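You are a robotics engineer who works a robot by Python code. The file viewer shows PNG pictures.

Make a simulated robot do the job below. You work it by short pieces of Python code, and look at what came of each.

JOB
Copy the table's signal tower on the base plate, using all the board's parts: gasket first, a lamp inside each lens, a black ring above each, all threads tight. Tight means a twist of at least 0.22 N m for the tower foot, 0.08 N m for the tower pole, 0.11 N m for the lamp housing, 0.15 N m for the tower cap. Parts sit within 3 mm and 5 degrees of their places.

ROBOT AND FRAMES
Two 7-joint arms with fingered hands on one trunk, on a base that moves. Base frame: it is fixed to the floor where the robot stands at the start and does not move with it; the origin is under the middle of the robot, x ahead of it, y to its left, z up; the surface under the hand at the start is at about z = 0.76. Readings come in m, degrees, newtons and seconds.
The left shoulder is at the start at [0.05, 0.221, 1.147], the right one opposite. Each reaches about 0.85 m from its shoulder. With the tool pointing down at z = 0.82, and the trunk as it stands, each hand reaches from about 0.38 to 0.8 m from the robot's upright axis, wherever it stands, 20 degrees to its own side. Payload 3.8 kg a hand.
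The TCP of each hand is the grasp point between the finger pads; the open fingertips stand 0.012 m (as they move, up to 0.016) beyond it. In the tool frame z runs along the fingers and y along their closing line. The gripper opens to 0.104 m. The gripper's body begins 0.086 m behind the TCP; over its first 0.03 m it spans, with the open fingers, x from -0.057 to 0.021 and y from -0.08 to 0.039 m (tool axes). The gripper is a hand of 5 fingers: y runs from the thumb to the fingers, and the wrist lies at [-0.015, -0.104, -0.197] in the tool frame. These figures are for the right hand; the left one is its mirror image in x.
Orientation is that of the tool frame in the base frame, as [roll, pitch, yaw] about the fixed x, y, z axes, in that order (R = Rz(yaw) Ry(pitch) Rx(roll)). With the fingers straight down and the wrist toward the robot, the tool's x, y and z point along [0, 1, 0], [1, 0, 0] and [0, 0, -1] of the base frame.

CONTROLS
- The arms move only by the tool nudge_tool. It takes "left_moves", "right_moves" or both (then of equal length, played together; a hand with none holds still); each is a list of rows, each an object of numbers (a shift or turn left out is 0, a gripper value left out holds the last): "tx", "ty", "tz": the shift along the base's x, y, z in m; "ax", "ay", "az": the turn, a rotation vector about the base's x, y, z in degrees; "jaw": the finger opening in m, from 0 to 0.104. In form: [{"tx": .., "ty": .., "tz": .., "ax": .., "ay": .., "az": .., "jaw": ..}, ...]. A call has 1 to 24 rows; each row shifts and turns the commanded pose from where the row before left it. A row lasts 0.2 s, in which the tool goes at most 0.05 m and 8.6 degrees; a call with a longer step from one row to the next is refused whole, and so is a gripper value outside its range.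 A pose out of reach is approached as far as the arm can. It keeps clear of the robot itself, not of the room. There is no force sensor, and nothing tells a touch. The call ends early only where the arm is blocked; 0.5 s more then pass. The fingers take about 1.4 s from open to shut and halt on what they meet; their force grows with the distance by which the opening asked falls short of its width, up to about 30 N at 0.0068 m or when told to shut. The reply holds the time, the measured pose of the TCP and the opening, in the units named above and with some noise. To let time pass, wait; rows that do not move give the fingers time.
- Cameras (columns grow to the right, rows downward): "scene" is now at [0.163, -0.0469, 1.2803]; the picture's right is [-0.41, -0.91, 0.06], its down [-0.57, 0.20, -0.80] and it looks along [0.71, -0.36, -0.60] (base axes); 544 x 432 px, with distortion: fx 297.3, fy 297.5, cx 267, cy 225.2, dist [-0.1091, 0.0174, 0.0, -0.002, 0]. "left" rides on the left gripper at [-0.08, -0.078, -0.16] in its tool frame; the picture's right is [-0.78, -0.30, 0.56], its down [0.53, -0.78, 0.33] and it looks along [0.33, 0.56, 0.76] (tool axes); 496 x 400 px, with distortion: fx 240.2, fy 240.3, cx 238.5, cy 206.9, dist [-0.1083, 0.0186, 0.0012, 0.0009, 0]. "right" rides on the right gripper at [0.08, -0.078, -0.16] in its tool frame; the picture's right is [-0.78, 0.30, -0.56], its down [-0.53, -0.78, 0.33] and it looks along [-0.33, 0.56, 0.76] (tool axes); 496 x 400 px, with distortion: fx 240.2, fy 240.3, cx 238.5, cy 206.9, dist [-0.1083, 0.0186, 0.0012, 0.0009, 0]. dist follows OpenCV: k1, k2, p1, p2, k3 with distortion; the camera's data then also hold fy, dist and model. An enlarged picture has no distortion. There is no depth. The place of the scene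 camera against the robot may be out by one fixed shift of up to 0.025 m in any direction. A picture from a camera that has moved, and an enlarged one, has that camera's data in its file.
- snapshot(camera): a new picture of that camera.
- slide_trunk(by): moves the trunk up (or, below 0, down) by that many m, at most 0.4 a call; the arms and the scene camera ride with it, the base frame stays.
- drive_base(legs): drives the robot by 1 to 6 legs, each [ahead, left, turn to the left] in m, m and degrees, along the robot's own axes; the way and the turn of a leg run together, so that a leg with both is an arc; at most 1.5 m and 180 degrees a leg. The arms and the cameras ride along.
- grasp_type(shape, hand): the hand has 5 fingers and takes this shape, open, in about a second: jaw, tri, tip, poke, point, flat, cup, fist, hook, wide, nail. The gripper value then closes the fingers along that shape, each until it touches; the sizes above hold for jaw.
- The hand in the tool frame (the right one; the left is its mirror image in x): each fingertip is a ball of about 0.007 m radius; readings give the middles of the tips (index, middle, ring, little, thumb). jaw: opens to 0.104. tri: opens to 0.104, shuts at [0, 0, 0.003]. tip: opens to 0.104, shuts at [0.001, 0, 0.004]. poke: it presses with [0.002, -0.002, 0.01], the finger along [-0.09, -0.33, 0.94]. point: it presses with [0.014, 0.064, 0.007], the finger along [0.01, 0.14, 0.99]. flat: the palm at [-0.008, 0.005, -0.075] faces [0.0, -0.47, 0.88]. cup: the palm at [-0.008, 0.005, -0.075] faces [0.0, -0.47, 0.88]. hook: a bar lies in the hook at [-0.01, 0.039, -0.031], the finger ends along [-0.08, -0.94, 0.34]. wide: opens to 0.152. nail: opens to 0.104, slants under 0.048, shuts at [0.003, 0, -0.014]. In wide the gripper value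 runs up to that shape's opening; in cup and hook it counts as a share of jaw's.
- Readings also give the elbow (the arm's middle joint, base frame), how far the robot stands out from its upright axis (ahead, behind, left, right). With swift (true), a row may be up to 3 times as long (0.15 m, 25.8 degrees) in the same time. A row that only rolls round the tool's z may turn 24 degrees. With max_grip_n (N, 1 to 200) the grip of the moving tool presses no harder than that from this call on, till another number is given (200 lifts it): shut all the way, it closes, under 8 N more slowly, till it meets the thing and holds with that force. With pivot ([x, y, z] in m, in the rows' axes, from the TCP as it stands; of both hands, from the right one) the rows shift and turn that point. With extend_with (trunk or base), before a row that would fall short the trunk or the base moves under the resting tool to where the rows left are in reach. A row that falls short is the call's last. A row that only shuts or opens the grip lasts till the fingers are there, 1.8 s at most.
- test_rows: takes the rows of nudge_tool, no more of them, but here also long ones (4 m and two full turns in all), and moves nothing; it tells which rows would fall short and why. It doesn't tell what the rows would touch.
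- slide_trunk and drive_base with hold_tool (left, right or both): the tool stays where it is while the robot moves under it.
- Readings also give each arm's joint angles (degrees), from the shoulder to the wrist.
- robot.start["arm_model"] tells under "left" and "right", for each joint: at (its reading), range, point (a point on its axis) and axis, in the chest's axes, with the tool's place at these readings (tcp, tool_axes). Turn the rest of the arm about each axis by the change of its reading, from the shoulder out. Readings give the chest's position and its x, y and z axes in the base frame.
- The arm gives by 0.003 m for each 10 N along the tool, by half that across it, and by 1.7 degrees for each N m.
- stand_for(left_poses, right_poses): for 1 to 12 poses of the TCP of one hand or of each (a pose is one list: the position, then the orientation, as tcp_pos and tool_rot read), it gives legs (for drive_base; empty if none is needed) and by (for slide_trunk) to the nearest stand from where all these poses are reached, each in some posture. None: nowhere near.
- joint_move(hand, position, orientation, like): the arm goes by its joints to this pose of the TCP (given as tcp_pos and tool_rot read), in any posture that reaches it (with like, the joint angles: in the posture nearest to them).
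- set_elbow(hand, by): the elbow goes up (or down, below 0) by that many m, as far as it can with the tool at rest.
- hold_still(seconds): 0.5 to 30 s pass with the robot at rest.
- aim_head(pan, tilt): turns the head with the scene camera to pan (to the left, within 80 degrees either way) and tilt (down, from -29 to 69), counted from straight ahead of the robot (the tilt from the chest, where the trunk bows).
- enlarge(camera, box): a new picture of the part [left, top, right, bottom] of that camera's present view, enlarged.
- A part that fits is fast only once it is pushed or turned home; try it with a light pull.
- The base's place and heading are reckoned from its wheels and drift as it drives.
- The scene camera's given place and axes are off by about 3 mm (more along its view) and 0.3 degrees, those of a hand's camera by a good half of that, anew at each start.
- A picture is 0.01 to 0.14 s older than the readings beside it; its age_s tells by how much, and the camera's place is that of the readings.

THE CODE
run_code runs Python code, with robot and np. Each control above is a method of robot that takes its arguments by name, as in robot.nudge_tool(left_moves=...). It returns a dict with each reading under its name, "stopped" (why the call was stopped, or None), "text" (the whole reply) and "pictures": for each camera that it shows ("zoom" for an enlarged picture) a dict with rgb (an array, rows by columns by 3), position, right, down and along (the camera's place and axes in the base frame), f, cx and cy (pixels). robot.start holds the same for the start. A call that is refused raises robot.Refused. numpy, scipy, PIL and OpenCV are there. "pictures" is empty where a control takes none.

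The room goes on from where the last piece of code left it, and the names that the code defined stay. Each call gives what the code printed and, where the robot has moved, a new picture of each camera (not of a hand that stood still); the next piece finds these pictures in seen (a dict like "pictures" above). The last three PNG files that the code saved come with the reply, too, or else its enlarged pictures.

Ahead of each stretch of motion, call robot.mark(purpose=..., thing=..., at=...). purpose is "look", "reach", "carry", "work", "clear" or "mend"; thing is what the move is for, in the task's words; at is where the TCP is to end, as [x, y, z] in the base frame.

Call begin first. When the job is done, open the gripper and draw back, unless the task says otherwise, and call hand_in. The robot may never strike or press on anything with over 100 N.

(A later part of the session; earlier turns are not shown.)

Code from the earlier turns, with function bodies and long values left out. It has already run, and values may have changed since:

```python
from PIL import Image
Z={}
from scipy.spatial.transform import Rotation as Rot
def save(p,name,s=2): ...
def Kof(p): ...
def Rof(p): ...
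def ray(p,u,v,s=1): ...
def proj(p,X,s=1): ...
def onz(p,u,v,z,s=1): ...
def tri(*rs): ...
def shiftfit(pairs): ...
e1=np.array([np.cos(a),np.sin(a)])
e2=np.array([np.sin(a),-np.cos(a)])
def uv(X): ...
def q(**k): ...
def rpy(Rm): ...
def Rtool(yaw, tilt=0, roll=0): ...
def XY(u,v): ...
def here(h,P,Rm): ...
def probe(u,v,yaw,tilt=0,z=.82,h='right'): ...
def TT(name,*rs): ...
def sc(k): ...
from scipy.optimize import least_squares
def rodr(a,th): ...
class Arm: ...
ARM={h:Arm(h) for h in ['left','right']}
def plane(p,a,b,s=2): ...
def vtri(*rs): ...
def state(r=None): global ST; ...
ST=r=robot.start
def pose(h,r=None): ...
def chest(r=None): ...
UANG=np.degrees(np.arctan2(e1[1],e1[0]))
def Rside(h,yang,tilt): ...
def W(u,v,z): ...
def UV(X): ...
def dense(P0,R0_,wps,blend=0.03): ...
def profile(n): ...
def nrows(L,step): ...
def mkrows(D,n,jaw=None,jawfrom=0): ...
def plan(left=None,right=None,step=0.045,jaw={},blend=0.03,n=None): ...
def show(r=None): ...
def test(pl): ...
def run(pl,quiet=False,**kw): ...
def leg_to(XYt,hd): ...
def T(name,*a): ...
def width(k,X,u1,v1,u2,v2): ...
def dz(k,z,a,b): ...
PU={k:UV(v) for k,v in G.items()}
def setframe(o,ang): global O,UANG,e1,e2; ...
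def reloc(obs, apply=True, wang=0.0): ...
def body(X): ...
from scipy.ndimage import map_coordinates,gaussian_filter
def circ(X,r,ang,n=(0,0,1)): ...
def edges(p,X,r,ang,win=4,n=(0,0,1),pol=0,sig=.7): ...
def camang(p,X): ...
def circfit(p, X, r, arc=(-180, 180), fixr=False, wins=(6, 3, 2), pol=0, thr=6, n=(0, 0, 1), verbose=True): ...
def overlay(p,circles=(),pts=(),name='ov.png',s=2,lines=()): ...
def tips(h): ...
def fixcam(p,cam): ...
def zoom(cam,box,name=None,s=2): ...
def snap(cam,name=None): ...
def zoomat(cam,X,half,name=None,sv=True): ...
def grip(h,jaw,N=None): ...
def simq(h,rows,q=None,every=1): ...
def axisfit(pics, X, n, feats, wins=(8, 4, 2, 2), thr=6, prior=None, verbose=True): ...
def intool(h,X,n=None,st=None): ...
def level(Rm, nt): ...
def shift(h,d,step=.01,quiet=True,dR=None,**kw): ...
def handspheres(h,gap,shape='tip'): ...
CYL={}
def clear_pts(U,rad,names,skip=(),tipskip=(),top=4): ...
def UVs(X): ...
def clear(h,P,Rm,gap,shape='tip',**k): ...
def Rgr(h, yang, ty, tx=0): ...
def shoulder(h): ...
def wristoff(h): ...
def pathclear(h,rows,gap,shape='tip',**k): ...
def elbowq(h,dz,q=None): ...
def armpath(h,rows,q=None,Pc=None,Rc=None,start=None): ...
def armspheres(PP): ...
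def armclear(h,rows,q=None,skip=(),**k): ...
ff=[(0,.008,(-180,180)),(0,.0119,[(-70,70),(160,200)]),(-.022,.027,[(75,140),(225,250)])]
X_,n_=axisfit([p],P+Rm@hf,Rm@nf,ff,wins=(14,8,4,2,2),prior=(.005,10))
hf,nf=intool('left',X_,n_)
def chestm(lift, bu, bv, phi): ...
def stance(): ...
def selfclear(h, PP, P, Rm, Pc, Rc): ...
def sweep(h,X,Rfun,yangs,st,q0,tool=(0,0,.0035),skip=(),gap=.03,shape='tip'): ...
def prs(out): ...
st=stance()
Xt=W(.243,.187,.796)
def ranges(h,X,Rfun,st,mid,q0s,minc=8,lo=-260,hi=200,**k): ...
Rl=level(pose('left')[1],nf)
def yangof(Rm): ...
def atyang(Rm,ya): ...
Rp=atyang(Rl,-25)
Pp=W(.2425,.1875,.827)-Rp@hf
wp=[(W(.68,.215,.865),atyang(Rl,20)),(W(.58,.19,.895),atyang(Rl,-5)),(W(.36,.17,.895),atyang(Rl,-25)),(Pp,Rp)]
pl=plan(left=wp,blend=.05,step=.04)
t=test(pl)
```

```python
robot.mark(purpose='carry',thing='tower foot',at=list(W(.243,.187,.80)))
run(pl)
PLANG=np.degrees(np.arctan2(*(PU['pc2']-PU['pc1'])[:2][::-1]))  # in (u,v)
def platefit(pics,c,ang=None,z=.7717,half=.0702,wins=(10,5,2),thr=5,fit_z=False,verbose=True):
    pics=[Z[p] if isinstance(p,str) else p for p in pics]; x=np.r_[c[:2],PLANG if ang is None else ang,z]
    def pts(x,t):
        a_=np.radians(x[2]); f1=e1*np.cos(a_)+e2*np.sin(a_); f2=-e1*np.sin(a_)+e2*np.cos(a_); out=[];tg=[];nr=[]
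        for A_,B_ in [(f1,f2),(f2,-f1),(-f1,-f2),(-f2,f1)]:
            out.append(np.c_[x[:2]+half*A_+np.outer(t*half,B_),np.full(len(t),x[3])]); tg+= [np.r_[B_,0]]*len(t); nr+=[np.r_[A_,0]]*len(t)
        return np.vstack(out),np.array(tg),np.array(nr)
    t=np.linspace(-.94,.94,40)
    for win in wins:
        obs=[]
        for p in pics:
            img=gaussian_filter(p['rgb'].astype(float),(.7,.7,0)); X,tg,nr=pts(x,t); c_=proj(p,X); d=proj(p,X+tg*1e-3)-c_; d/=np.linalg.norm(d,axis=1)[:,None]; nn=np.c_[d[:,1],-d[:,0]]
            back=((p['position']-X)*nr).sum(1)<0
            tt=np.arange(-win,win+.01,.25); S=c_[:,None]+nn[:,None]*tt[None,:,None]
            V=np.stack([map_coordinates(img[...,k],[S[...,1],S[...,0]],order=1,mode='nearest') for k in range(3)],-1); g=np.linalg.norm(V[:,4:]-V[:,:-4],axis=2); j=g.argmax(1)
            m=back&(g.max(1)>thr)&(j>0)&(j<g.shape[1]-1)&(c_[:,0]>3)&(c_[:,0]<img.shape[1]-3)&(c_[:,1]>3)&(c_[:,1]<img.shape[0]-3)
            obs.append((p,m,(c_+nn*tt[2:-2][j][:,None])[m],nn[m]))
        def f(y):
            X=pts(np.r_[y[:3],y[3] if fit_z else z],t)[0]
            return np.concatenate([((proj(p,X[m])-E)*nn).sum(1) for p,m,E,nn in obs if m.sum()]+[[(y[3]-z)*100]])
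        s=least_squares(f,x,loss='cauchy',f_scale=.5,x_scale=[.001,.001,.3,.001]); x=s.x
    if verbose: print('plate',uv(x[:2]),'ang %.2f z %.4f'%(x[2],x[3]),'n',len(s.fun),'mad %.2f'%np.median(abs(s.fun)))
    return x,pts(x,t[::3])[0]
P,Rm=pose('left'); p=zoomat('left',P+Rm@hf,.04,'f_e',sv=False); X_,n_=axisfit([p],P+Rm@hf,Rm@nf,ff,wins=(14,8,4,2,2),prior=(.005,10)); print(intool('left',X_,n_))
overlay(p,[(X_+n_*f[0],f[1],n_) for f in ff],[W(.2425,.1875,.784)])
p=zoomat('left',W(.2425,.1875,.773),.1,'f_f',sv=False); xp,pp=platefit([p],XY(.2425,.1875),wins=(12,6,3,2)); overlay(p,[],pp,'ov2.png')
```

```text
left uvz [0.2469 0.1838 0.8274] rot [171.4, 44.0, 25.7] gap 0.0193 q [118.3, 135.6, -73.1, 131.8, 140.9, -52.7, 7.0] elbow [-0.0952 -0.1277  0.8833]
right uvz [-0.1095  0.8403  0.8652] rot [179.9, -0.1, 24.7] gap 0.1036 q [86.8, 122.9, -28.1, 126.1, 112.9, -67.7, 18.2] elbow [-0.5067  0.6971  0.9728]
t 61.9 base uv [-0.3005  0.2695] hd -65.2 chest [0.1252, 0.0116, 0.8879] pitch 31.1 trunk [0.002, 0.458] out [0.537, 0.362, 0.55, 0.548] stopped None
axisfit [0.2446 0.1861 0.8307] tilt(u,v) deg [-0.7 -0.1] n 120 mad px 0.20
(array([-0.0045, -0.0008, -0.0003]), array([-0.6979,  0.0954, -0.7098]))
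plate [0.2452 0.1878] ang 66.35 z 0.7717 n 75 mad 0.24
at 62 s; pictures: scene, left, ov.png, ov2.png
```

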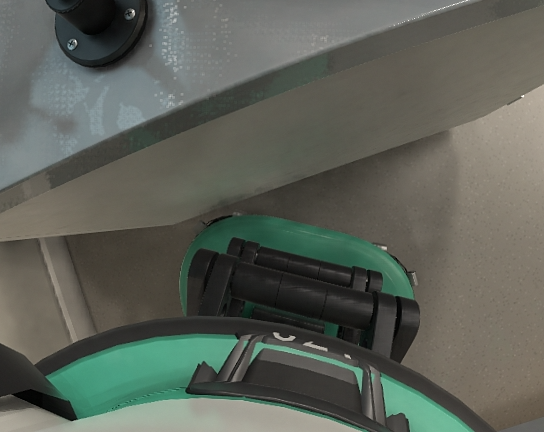

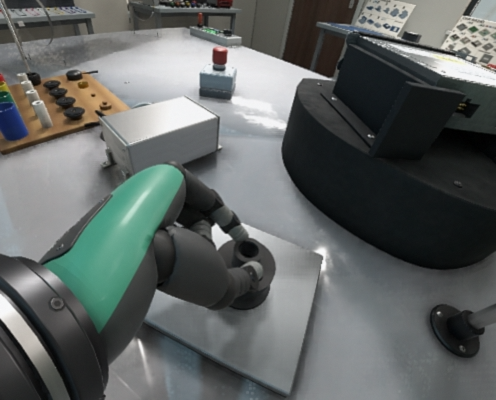

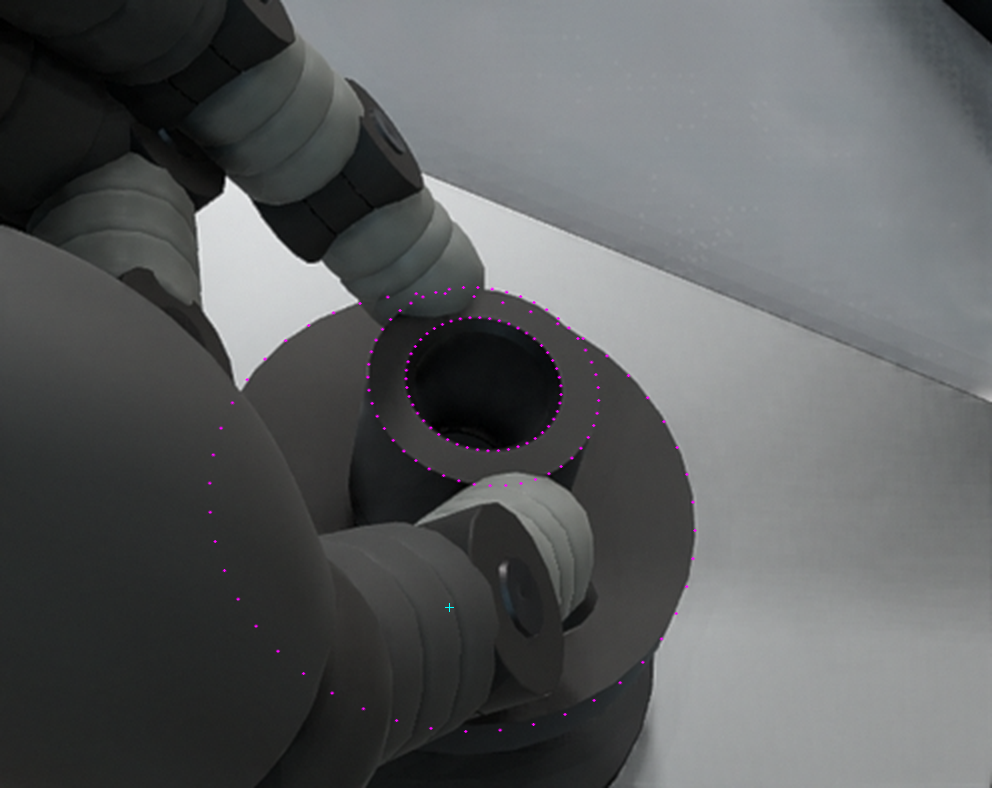

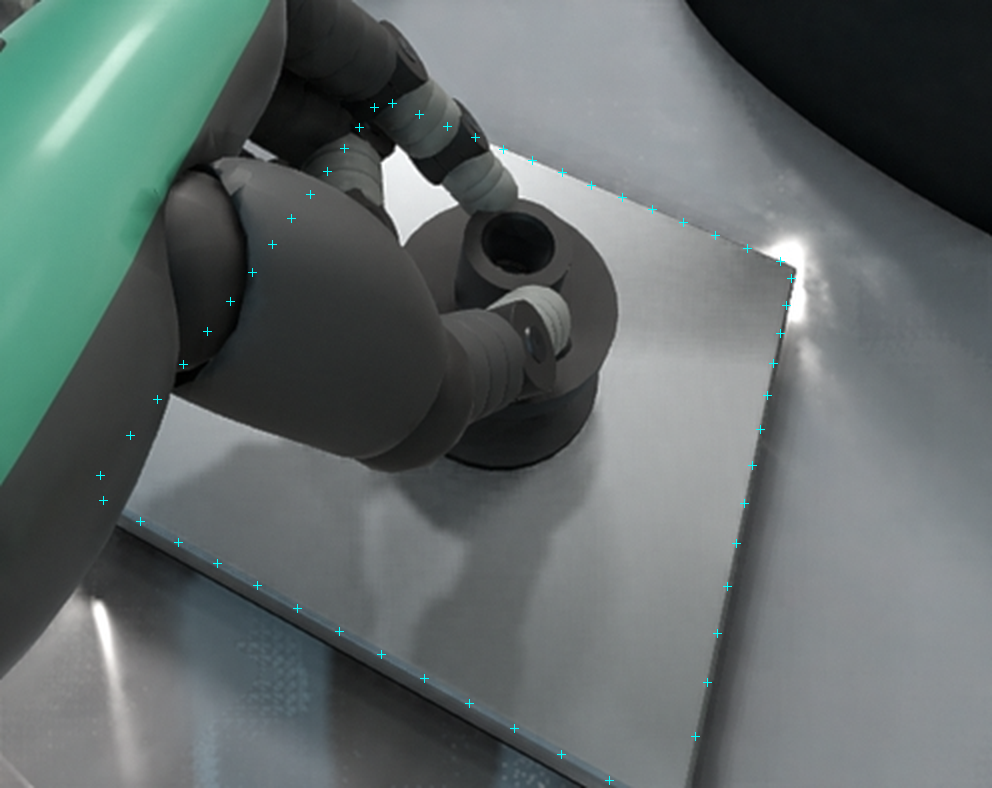

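```python
circfit('f_e',np.r_[xp[:2],.773],.027,arc=(15,75),fixr=True,wins=(8,4,2))
hf,nf=intool('left',X_,n_)
bot=X_-n_*.029
shift('left',np.r_[xp[:2],.7865]-bot,step=.006,quiet=False)
def measfoot(tag):
    global X_,n_,xp,hf,nf
    P,Rm=pose('left'); p=zoomat('left',P+Rm@hf-[0,0,.012],.045,tag,sv=False); X_,n_=axisfit([p],P+Rm@hf,Rm@nf,ff,wins=(12,6,3,2),prior=(.005,10)); hf,nf=intool('left',X_,n_); print(hf,nf)
    p2=zoomat('left',W(.2425,.1875,.773),.1,tag+'p',sv=False); xp,pp=platefit([p2],xp[:2],xp[2],wins=(10,5,3,2))
    bot=X_-n_*.029; print('bottom-plate centre mm',((UV(bot)-np.r_[uv(xp[:2]),.773])*1000).round(1))
    overlay(p,[(X_+n_*f[0],f[1],n_) for f in ff]+[(np.r_[xp[:2],.775],.027)],[np.r_[xp[:2],.784]]); return bot
bot=measfoot('f_g'); circfit('f_g',np.r_[xp[:2],.773],.027,arc=(15,75),fixr=True,wins=(8,4,2))
```

```text
few edges 2
left uvz [0.2469 0.1851 0.8086] rot [171.6, 43.9, 25.8] gap 0.0195 q [118.3, 136.1, -76.5, 132.6, 140.2, -51.0, 4.7] elbow [-0.097  -0.1323  0.8824]
right uvz [-0.1095  0.8401  0.8651] rot [179.9, -0.1, 24.7] gap 0.1036 q [86.8, 122.9, -28.1, 126.1, 112.9, -67.7, 18.2] elbow [-0.5067  0.6971  0.9728]
t 63.8 base uv [-0.3005  0.2695] hd -65.2 chest [0.1252, 0.0118, 0.8879] pitch 31.1 trunk [0.002, 0.458] out [0.537, 0.362, 0.55, 0.548] stopped None
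axisfit [0.2433 0.1861 0.8135] tilt(u,v) deg [2.5 2.2] n 127 mad px 0.18
[-0.0054 -0.0023 -0.002 ] [-0.6998  0.1607 -0.6961]
plate [0.244  0.1873] ang 66.32 z 0.7717 n 76 mad 0.19
bottom-plate centre mm [-1.9 -2.3 11.6]
circle [0.2423 0.187  0.773 ] dia 54.00 n 15 mad 0.03
at 64 s; pictures: scene, left, ov.png
```

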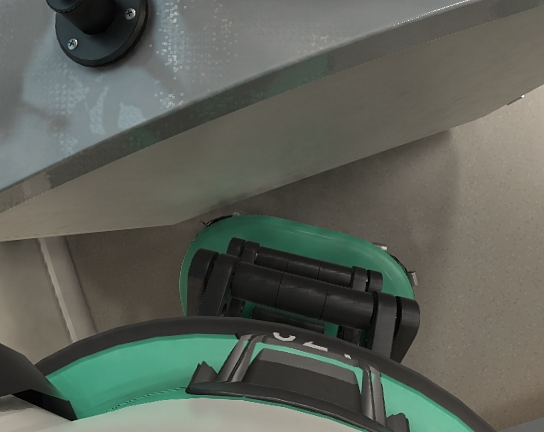

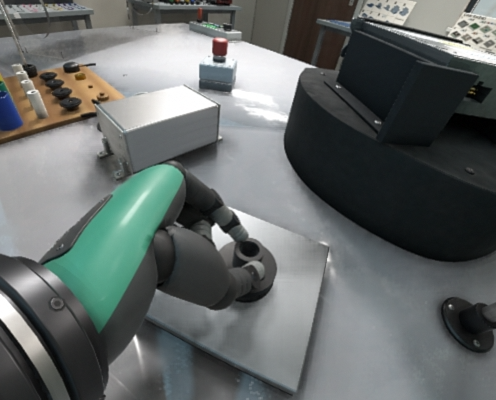

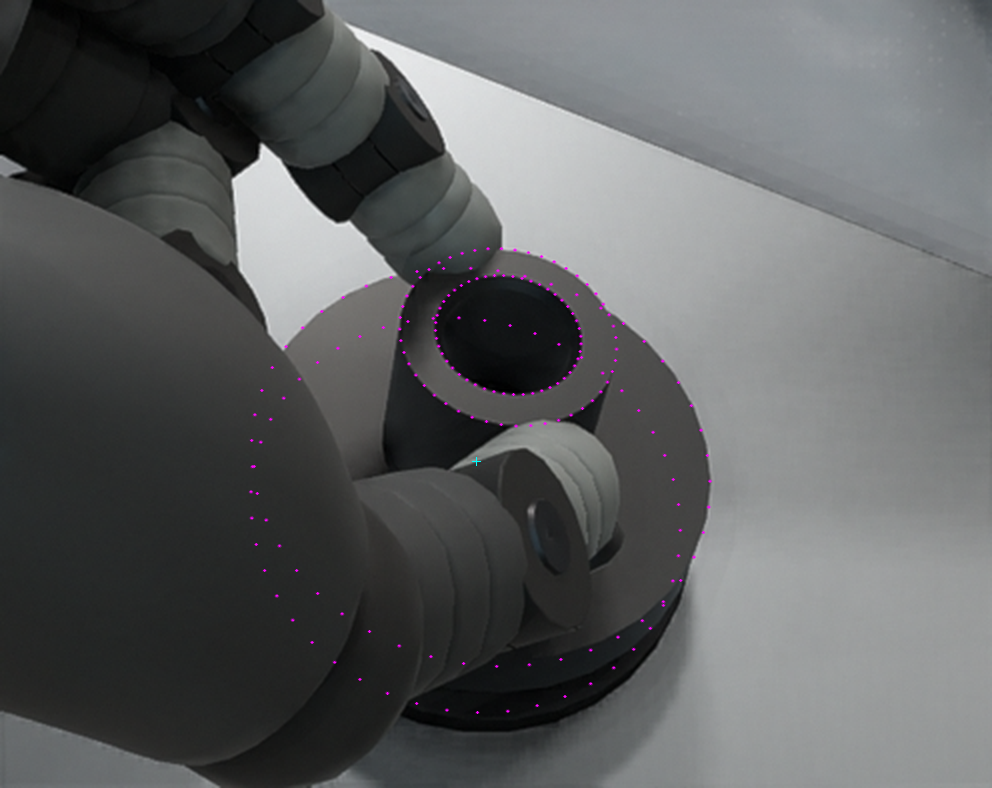

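```python
p=zoomat('left',X_-n_*.032+np.r_[(Z['f_g']['position']-X_)[:2]/np.linalg.norm((Z['f_g']['position']-X_)[:2]),0]*.012,.026,'f_h',sv=False)
im=np.clip((p['rgb']/255.)**.55*300,0,255).astype(np.uint8); Image.fromarray(im).resize((992,788),Image.LANCZOS).save('f_h.png')
p=zoom('left',[255,345,323,400],'f_i'); p2=zoom('left',[298,222,358,270],'f_j')
```

```text
at 64 s; pictures: f_h.png, f_i.png, f_j.png
```

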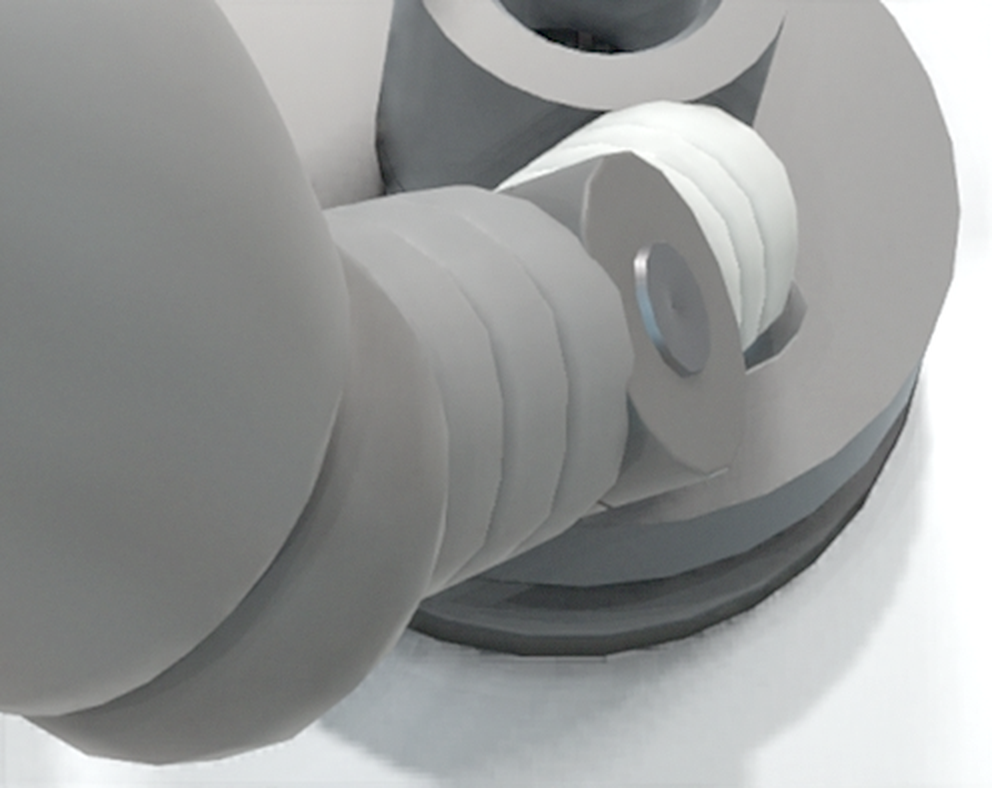

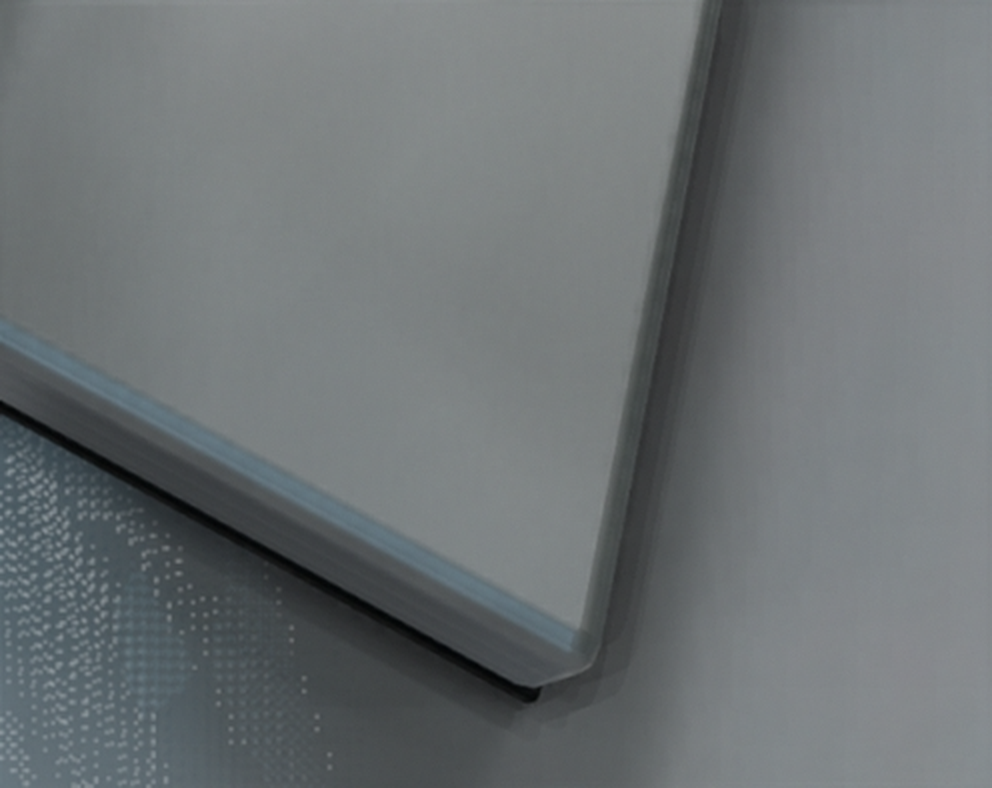

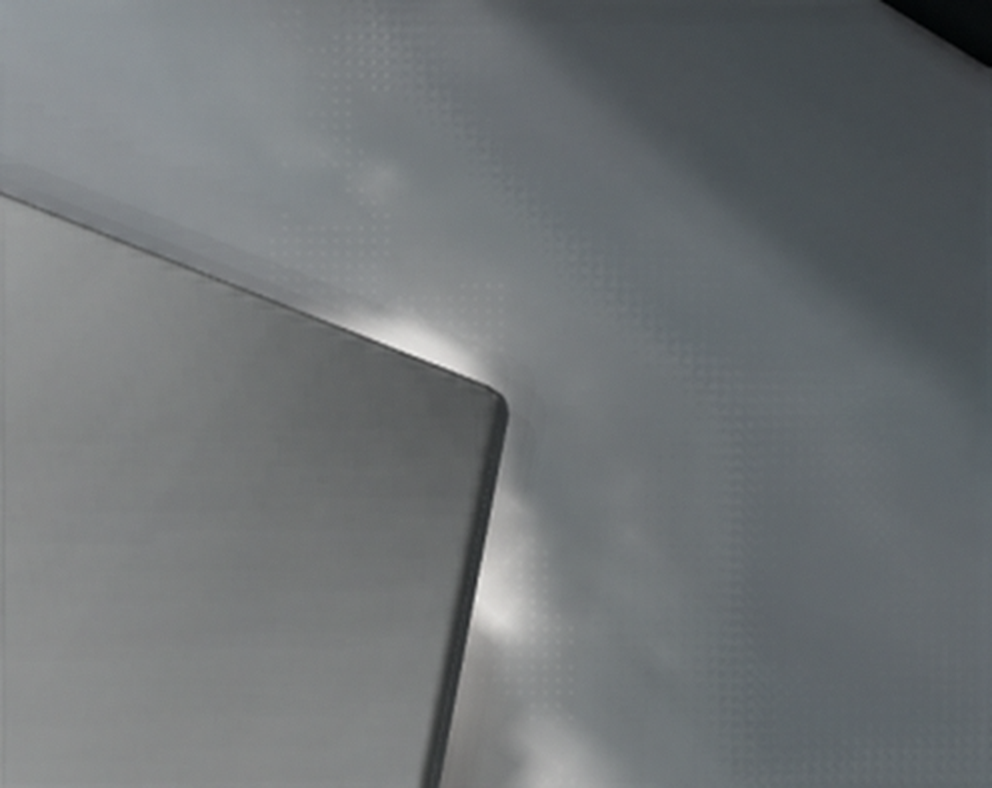

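```python
for z in [.772,.774,.776,.778]:
    a4,a3=onz(Z['f_i'],580,627,z,2),onz(Z['f_j'],495,398,z,2); d=a3-a4; c=(a4+a3)/2+np.r_[d[1],-d[0],0]/2*(1 if (uv(np.r_[(a4+a3)[:2]/2+np.r_[d[1],-d[0]]/2,0])[0]>.2) else -1)
    b1,b4,b3=onz(Z['c1'],236,170,z),onz(Z['c4'],236,184,z),onz(Z['c3'],236,206,z)
    o1,o4,o3=onz(Z['c1'],217,190,z-.002),onz(Z['c4'],257,210,z-.002),onz(Z['c3'],249,200,z-.002)
    print(z,'now side %.4f'%np.linalg.norm(d),UV(c),'| before %.4f %.4f'%(np.linalg.norm(b1-b4),np.linalg.norm(b3-b4)),UV((b1+b3)/2),'outer %.4f'%np.linalg.norm(o1-o4))
p=Z['f_h']
for nm,qs in dict(fl_top=[(600,524),(720,505),(830,458)],fl_bot=[(570,586),(700,568),(800,520)],g_top=[(560,632),(700,610),(790,560)],g_bot=[(550,655),(700,633),(800,575)]).items():
    cen=(X_-n_*.025) if 'fl' in nm else W(.2425,.1865,.775); out=[]
    for q_ in qs:
        o,d=ray(p,*q_,2); a_=d[:2]@d[:2]; b_=2*d[:2]@(o-cen)[:2]; c_=(o-cen)[:2]@(o-cen)[:2]-.0269**2; s=(-b_-np.sqrt(b_*b_-4*a_*c_))/2/a_; out.append((o+s*d)[2])
    print(nm,np.round(out,4))
print(UV(p['position']))
```

```text
0.772 now side 0.1388 [0.2432 0.1875 0.772 ] | before 0.1374 0.1386 [0.2422 0.1879 0.772 ] outer 0.1417
0.774 now side 0.1374 [0.2426 0.1866 0.774 ] | before 0.1362 0.1374 [0.2419 0.1873 0.774 ] outer 0.1404
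0.776 now side 0.1360 [0.242  0.1856 0.776 ] | before 0.1349 0.1361 [0.2415 0.1866 0.776 ] outer 0.1391
0.778 now side 0.1346 [0.2413 0.1847 0.778 ] | before 0.1336 0.1348 [0.2412 0.186  0.778 ] outer 0.1378
fl_top [0.7954 0.7955 0.7942]
fl_bot [0.7866 0.7863 0.7858]
g_top [0.7771 0.7766 0.7767]
g_bot [0.7734 0.7723 0.7707]
[0.1824 0.094  0.9709]
at 64 s; pictures: none, as the robot has not moved
```

```python
robot.mark(purpose='carry',thing='tower foot',at=list(pose('left')[0]-[0,0,.002]))
P,Rm=pose('left'); Rn=level(Rm,nf); dR=Rn@Rm.T; bot=X_-n_*.029
run(plan(left=[(bot+dR@(P-bot)-[0,0,.002],Rn)],n=3))
_pf=platefit
def platefit2(pics,c,ang,**k): return _pf(pics,c,ang,z=.7752,half=.0697,**k)
def measfoot(tag,zp=.7752):
    global X_,n_,xp,hf,nf
    P,Rm=pose('left'); p=zoomat('left',P+Rm@hf-[0,0,.012],.045,tag,sv=False); X_,n_=axisfit([p],P+Rm@hf,Rm@nf,ff,wins=(12,6,3,2),prior=(.005,10)); hf,nf=intool('left',X_,n_); print(hf,nf)
    p2=zoomat('left',W(.2425,.1875,.773),.1,tag+'p',sv=False); xp,pp=platefit2([p2],xp[:2],xp[2],wins=(10,5,3,2))
    bot=X_-n_*.029; print('bottom-plate centre mm',((UV(bot)-np.r_[uv(xp[:2]),.776])*1000).round(1))
    overlay(p,[(X_+n_*f[0],f[1],n_) for f in ff]+[(np.r_[xp[:2],.776],.027)],[]); return bot
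xp[:2]=XY(.242,.1856)
bot=measfoot('f_k')
```

```text
left uvz [0.2449 0.1841 0.808 ] rot [166.8, 44.3, 22.5] gap 0.0187 q [121.1, 137.9, -79.8, 133.5, 141.1, -49.5, 0.9] elbow [-0.1054 -0.1274  0.8712]
right uvz [-0.1096  0.8402  0.8651] rot [179.9, -0.1, 24.7] gap 0.1036 q [86.8, 122.9, -28.1, 126.1, 112.9, -67.7, 18.2] elbow [-0.5067  0.6971  0.9728]
t 64.9 base uv [-0.3005  0.2695] hd -65.2 chest [0.1252, 0.0117, 0.8878] pitch 31.1 trunk [0.002, 0.458] out [0.537, 0.362, 0.552, 0.548] stopped None
axisfit [0.2422 0.1855 0.8118] tilt(u,v) deg [-0.5 -0.7] n 119 mad px 0.21
[-0.0045 -0.0012 -0.0011] [-0.6953  0.1502 -0.7028]
plate [0.2436 0.1852] ang 66.30 z 0.7752 n 70 mad 0.18
bottom-plate centre mm [-1.1  0.6  6.8]
at 65 s; pictures: scene, left, ov.png
```

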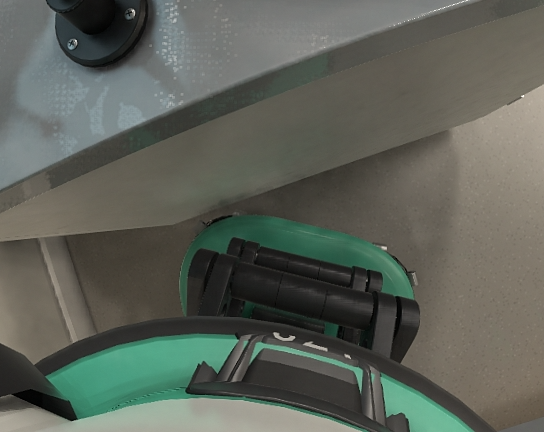

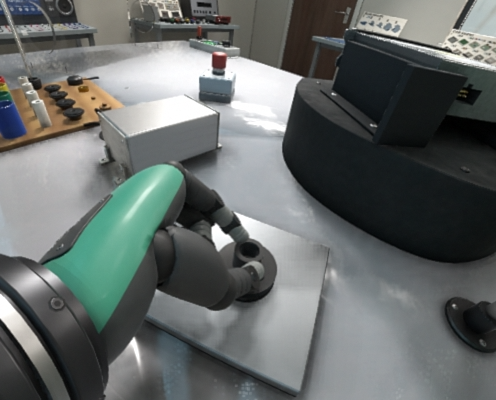

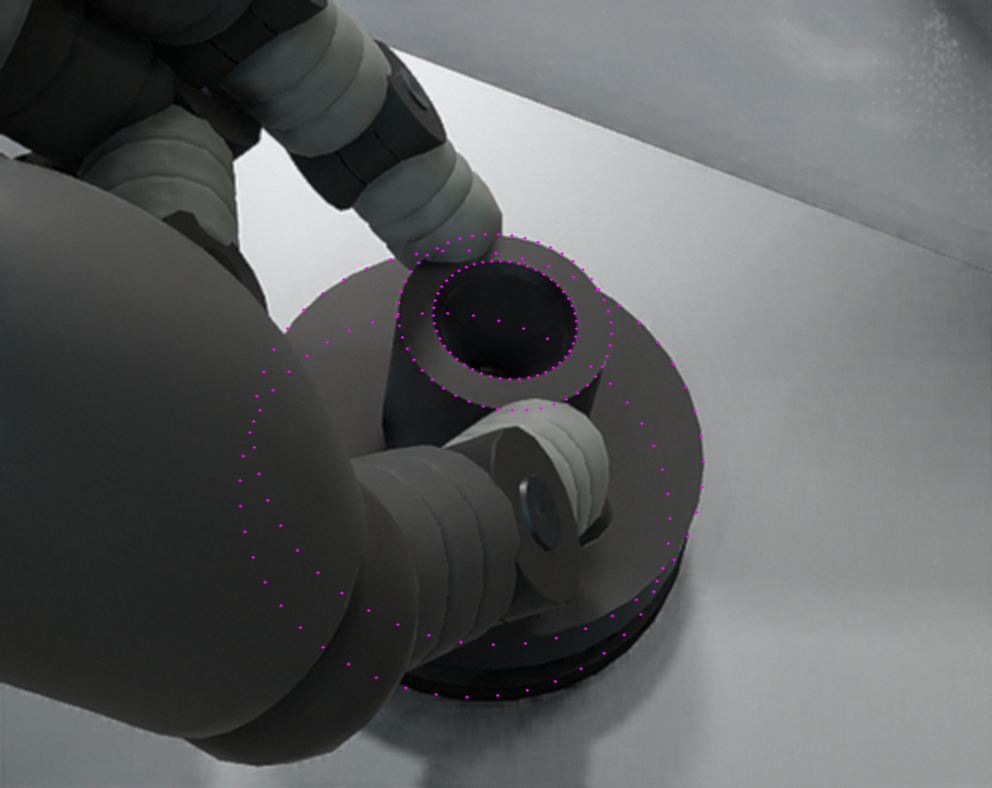

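```python
def twistplan(h,C,ang,dz=0,step=.045,dzfirst=0,jaw=None):
    P,Rm=pose(h); C=np.r_[C[:2],0]; n=max(1,int(np.ceil(abs(ang)/5))); wp=[]
    if dzfirst: wp.append((P+[0,0,dzfirst],Rm))
    for k in range(1,n+1):
        dR=Rot.from_euler('z',ang*k/n,degrees=True).as_matrix(); wp.append((C+dR@(P-C)+[0,0,dzfirst+dz*k/n],dR@Rm))
    return plan(**{h:wp},step=step,blend=0,jaw={h:jaw} if jaw is not None else {})
robot.mark(purpose='work',thing='tower foot',at=list(pose('left')[0]-[0,0,.003]))
shift('left',[0,0,-.002],step=.002)
bot=measfoot('f_l')
pl=twistplan('left',X_,-70,dz=-.0015); print(armclear('left',pl['left_moves']),pathclear('left',pl['left_moves'],.02)); t=test(pl); print(t[:200])
```

```text
axisfit [0.2429 0.1861 0.8115] tilt(u,v) deg [-0.5 -0.5] n 119 mad px 0.19
[-0.0048 -0.002   0.0004] [-0.698  0.151 -0.7  ]
plate [0.2442 0.185 ] ang 66.24 z 0.7752 n 70 mad 0.19
bottom-plate centre mm [-1.   1.3  6.5]
([(24.9, 'table', 'shoulder', 0), (68.6, 'box', 'wr', 10), (81.1, 'model', 'shoulder', 0), (103.6, 'plate', 'wr', 8)], 'maxerr 0.0002', 'lim', [44.0, 10.0, 61.0, 12.0, 10.0, 12.0, 136.0], 'q', [125.0, 92.0, -86.0, 94.0, 154.0, -103.0, -36.0], 'el', [0.118, -0.078, 0.871]) [(14.6, 'box', 'palm', 10), (21.3, 'plate', 'tip', 9), (34.3, 'table', 'tip', 9), (104.1, 'turn', 'ring', 10)]
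every row is in reach
left fingertips at the last pose, as now bent (base frame): [[0.56, -0.126, 0.804], [0.615, -0.139, 0.839], [0.629, -0.149, 0.832], [0.638, -0.157, 0.827], [0.581, -0.101, 0.8]]
at 65 s; pictures: scene, ov.png
```

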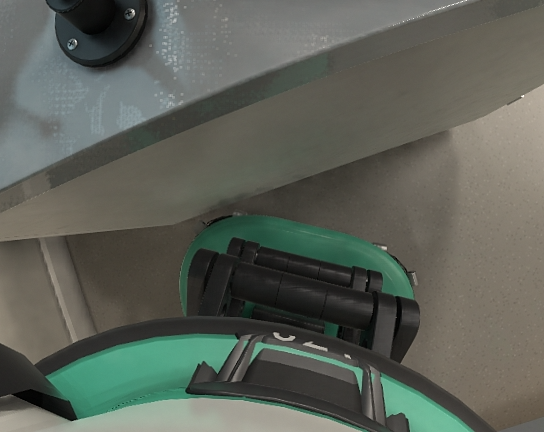

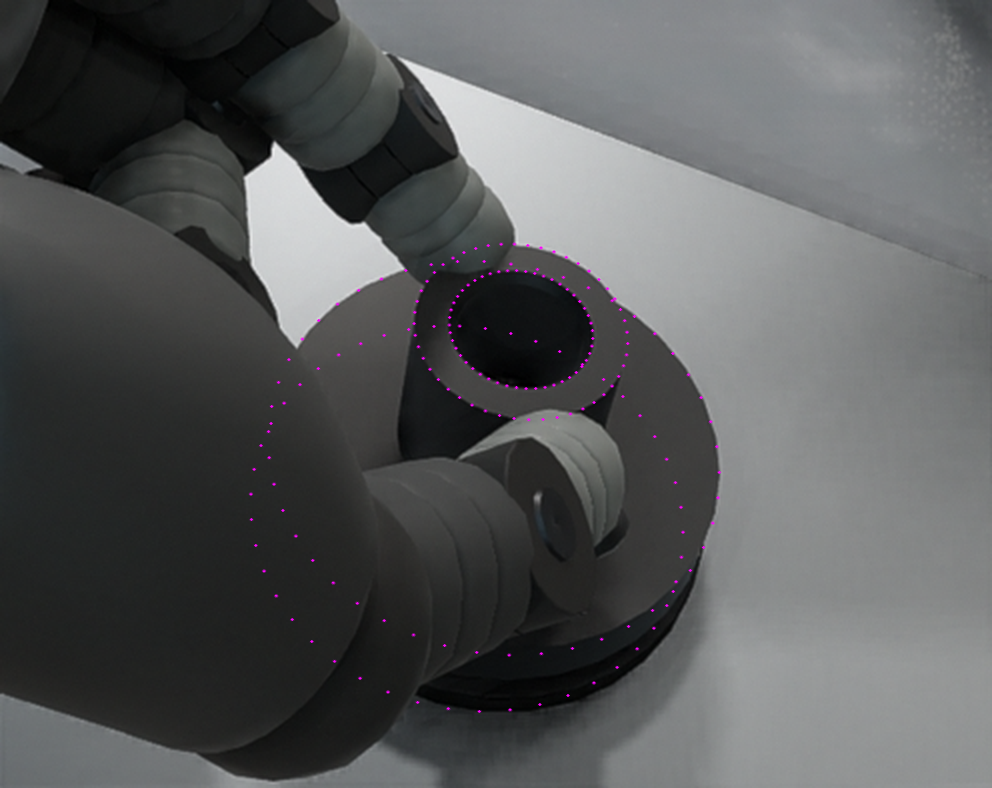

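```python
pl=twistplan('left',X_,-70,dz=-.0005)
run(pl)
bot=measfoot('f_m')
```

```text
left uvz [0.2474 0.1882 0.8069] rot [166.8, 44.5, -47.3] gap 0.0189 q [122.8, 91.5, -83.7, 93.4, 154.3, -102.9, -35.6] elbow [ 0.1218 -0.0788  0.8674]
right uvz [-0.1094  0.8403  0.8651] rot [179.9, -0.1, 24.7] gap 0.1036 q [86.8, 122.9, -28.1, 126.1, 112.9, -67.7, 18.2] elbow [-0.5067  0.6971  0.9728]
t 68.1 base uv [-0.3005  0.2695] hd -65.2 chest [0.1252, 0.0116, 0.8878] pitch 31.1 trunk [0.002, 0.458] out [0.549, 0.362, 0.589, 0.548] stopped None
axisfit [0.2441 0.1843 0.8121] tilt(u,v) deg [ 0.4 -0.8] n 127 mad px 0.20
[-0.0066 -0.0027 -0.0015] [-0.6985  0.1494 -0.6999]
plate [0.2434 0.1854] ang 66.67 z 0.7752 n 80 mad 0.21
bottom-plate centre mm [ 0.6 -0.7  7.1]
at 68 s; pictures: scene, left, ov.png
```

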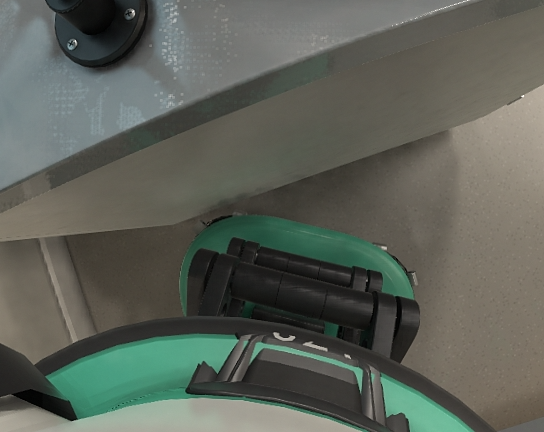

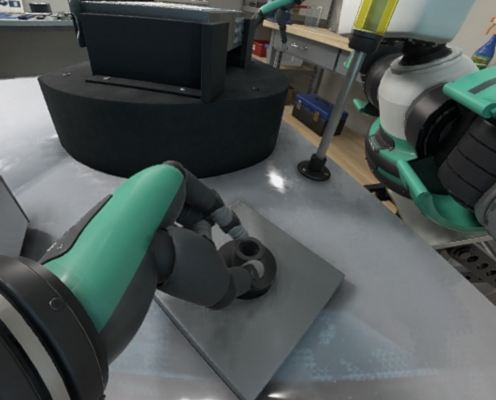

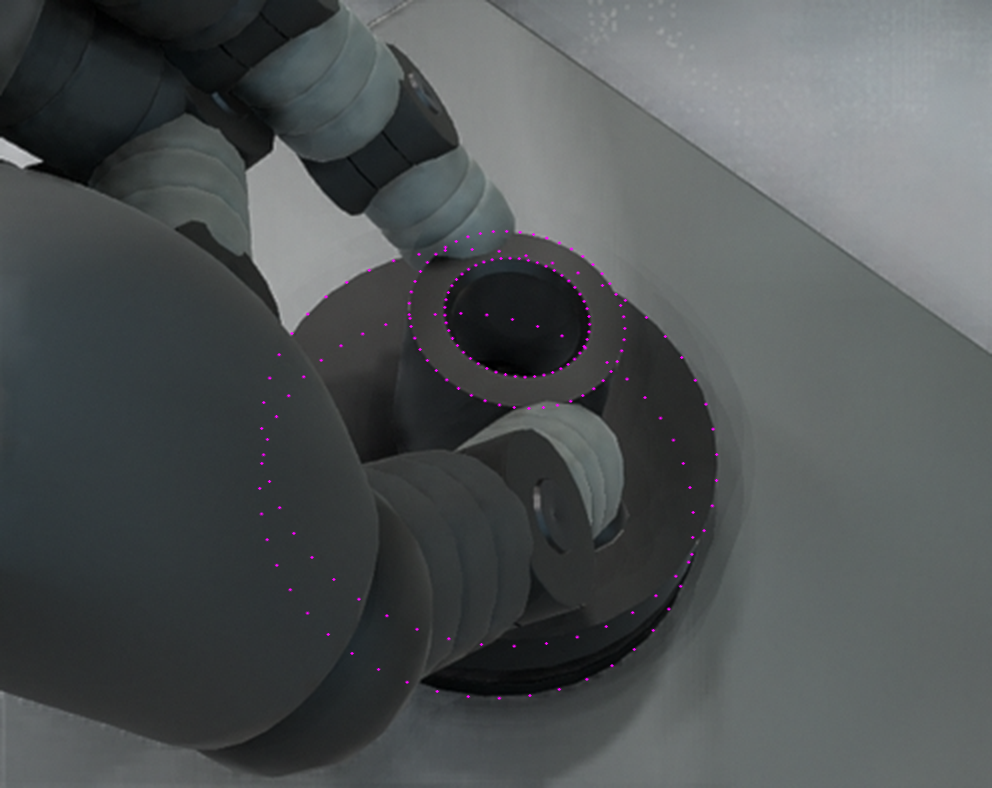

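```python
Cst=(XY(.2435,.1852)); 
def screwpose(h,C,z,ya,ty,tx,tool=(0,0,.0035)):
    Rm=Rgr(h,UANG+ya,ty,tx); return np.r_[C[:2],z]-Rm@np.array(tool),Rm
ya0=yangof(pose('left')[1]); print(ya0)
wp=[screwpose('left',Cst,.808,ya0+15,38,7),screwpose('left',Cst,.812,-60,18,-4),screwpose('left',Cst,.81,-30,0,-12)]+[screwpose('left',Cst,.808,y,0,-12) for y in range(-15,91,15)]+[screwpose('left',Cst,.8035,100,0,-12)]
pl=plan(left=wp,blend=.02,step=.049)
CYL['newfoot']=(.2435,.1852,.012,.776,.812); CYL['newfl']=(.2435,.1852,.027,.776,.790)
for k in ['foot','footfl']: CYL.pop(k)
CYL['fped']=(.754,.2275,.005,.772,.782)
print(len(pl['left_moves']),armclear('left',pl['left_moves']),pathclear('left',pl['left_moves'],.042)); t=test(pl); print(t[:300])
simq('left',pl['left_moves'],every=4)
zoom('left',[330,0,496,200],'me')
```

```text
-94.2576297759091
27 ([(24.7, 'table', 'shoulder', 0), (51.4, 'turn', 'wr', 26), (74.1, 'screen', 'elbow', 26), (74.7, 'box', 'wr', 0)], 'maxerr 0.0002', 'lim', [43.0, 26.0, 64.0, 7.0, 10.0, 0.0, 6.0], 'q', [37.0, 121.0, 12.0, 125.0, 119.0, -111.0, 166.0], 'el', [0.087, -0.045, 1.024]) [(0.6, 'newfl', 'tip', 26), (5.4, 'newfoot', 'tip', 0), (16.4, 'box', 'palm', 0), (17.6, 'plate', 'tip', 26), (30.6, 'table', 'tip', 26)]
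every row is in reach
left fingertips at the last pose, as now bent (base frame): [[0.577, -0.099, 0.798], [0.568, -0.1, 0.863], [0.552, -0.093, 0.871], [0.541, -0.087, 0.875], [0.566, -0.128, 0.805]]
0 [0.247 0.188 0.808] [ 123.   94.  -83.   95.  153. -101.  -34.] el [ 0.11  -0.084  0.871] wr [0.397 0.068 0.923] e 0.0000
4 [0.245 0.185 0.813] [126. 108. -74. 114. 135. -86. -16.] el [ 0.043 -0.118  0.87 ] wr [0.302 0.051 0.983] e 0.0000
8 [0.244 0.185 0.814] [124. 109. -61. 130. 110. -87.  17.] el [ 0.033 -0.121  0.878] wr [0.219 0.109 1.024] e 0.0000
12 [0.244 0.185 0.811] [120. 103. -54. 136.  95. -99.  54.] el [ 0.061 -0.11   0.886] wr [0.186 0.16  1.027] e 0.0000
16 [0.244 0.185 0.811] [ 109.   96.  -43.  137.   91. -115.   91.] el [ 0.096 -0.092  0.89 ] wr [0.181 0.195 1.027] e 0.0002
20 [0.244 0.185 0.811] [  50.  107.    9.  133.  102. -114.  126.] el [ 0.09  -0.078  0.964] wr [0.197 0.228 1.027] e 0.0000
24 [0.244 0.184 0.811] [  39.  118.   13.  126.  116. -113.  157.] el [ 0.088 -0.052  1.014] wr [0.228 0.246 1.027] e 0.0000
26 [0.243 0.184 0.807] [  37.  120.   12.  125.  119. -112.  166.] el [ 0.089 -0.046  1.022] wr [0.238 0.247 1.022] e 0.0001
at 68 s; pictures: scene, me.png
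```

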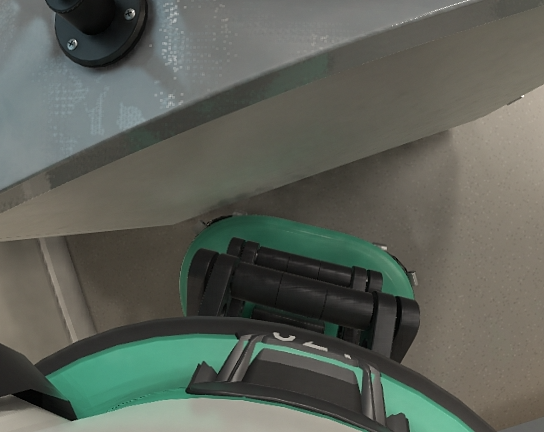

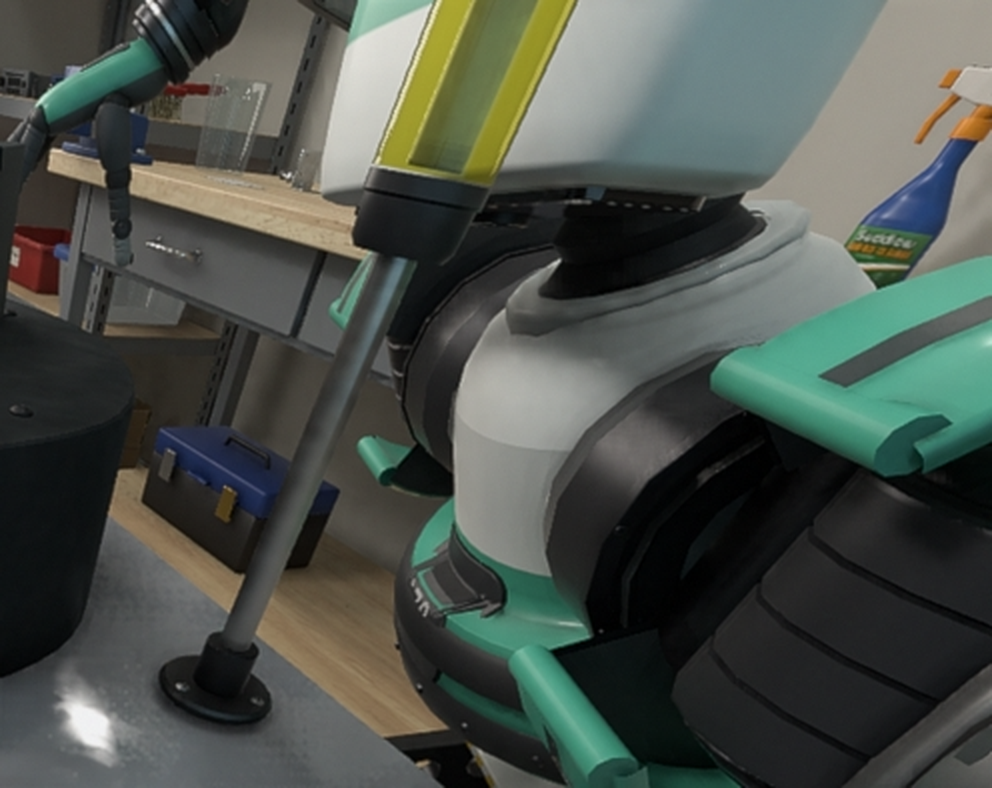

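```python
robot.mark(purpose='work',thing='tower foot',at=list(np.r_[Cst,.807]))
grip('left',.04)
wp=[screwpose('left',Cst,.808,ya0+15,38,7),screwpose('left',Cst,.812,-60,18,-4),screwpose('left',Cst,.81,-30,0,-11)]+[screwpose('left',Cst,.808,y,0,-11) for y in range(-15,66,15)]+[screwpose('left',Cst,.805,78,0,-11)]
pl=plan(left=wp,blend=.02,step=.049); t=test(pl); print(len(pl['left_moves']),t[:60],armclear('left',pl['left_moves']))
if t.startswith('every'): run(pl)
X_=np.r_[Cst,.812]; hf,nf=intool('left',X_,np.array([0,0,1.]))
ff=[(0,.008,(-180,180)),(0,.0119,[(-70,70),(110,250)]),(-.022,.027,[(60,150),(215,250)])]
bot=measfoot('f_n')
```

```text
left gap 0.0402 tips [[-0.0002, 0.0277, 0.0041], [0.0083, -0.004, -0.0475], [-0.0003, -0.0286, 0.0028]] None
25 every row is in reach
left fingertips at the last pose, as n ([(24.6, 'table', 'shoulder', 0), (54.4, 'turn', 'wr', 24), (72.5, 'box', 'wr', 0), (81.0, 'model', 'shoulder', 17)], 'maxerr 0.0002', 'lim', [43.0, 31.0, 63.0, 6.0, 10.0, 0.0, 25.0], 'q', [41.0, 116.0, 13.0, 129.0, 111.0, -113.0, 147.0], 'el', [0.087, -0.058, 1.006])
left uvz [0.2432 0.1854 0.8097] rot [-169.3, -0.6, 133.8] gap 0.0405 q [44.3, 131.8, 4.2, 129.0, 117.6, -99.7, 140.1] elbow [ 0.0464 -0.0335  1.0624]
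right uvz [-0.1093  0.8405  0.8649] rot [179.9, -0.1, 24.7] gap 0.1036 q [86.7, 122.9, -28.2, 126.2, 112.8, -67.7, 18.2] elbow [-0.5064  0.6973  0.9699]
t 75.6 base uv [-0.3005  0.2695] hd -65.2 chest [0.1252, 0.0115, 0.8882] pitch 31.1 trunk [0.002, 0.458] out [0.537, 0.362, 0.517, 0.548] stopped None
axisfit [0.2377 0.1801 0.7959] tilt(u,v) deg [2.2 9. ] n 36 mad px 0.45
[0.0064 0.0065 0.0129] [-0.062  -0.3263 -0.9432]
plate [0.2444 0.1909] ang 66.17 z 0.7752 n 55 mad 0.18
bottom-plate centre mm [ -7.9 -15.3  -8.7]
at 76 s; pictures: scene, left, ov.png
```

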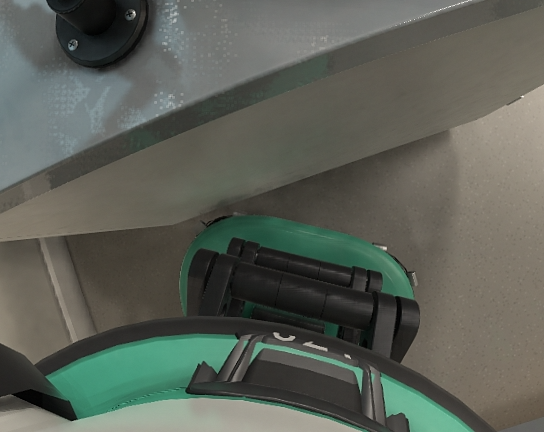

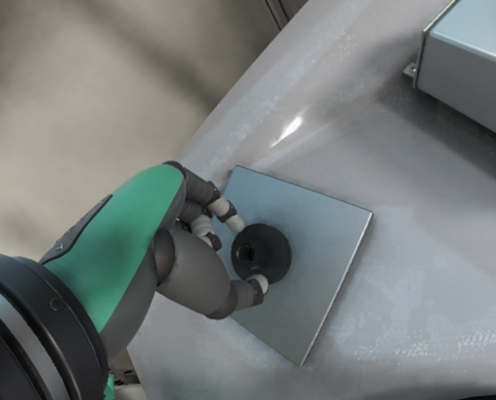

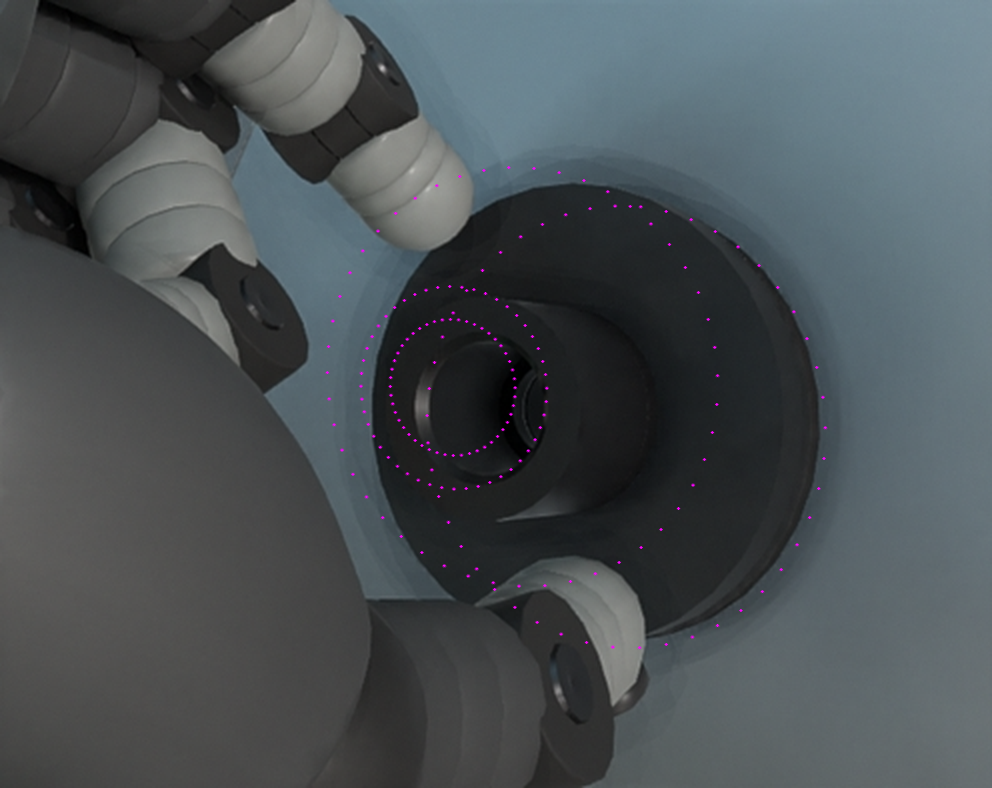

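```python
def gam(p,g=.55):
    p=dict(Z[p] if isinstance(p,str) else p); p['rgb']=np.clip((p['rgb']/255.)**g*270,0,255).astype(np.uint8); return p
p=gam('f_n')
X_,n_=axisfit([p],onz(p,482,408,.812,2),(0,0,1),ff,wins=(8,4,2,2),prior=(.005,3),thr=4); hf,nf=intool('left',X_,n_); print(hf,nf)
overlay(p,[(X_+n_*f[0],f[1],n_) for f in ff],tips('left')[[0,4]])
xp,pp=_pf(['f_np'],xp[:2],xp[2],z=.7752,half=.0697); overlay('f_np',[],pp,'ov2.png')
```

```text
axisfit [0.2453 0.1898 0.8112] tilt(u,v) deg [0.5 0.3] n 122 mad px 0.34
[-0.003  -0.0041 -0.0008] [ 0.001  -0.1894 -0.9819]
plate [0.2445 0.1909] ang 66.17 z 0.7752 n 55 mad 0.16
at 76 s; pictures: ov.png, ov2.png
```

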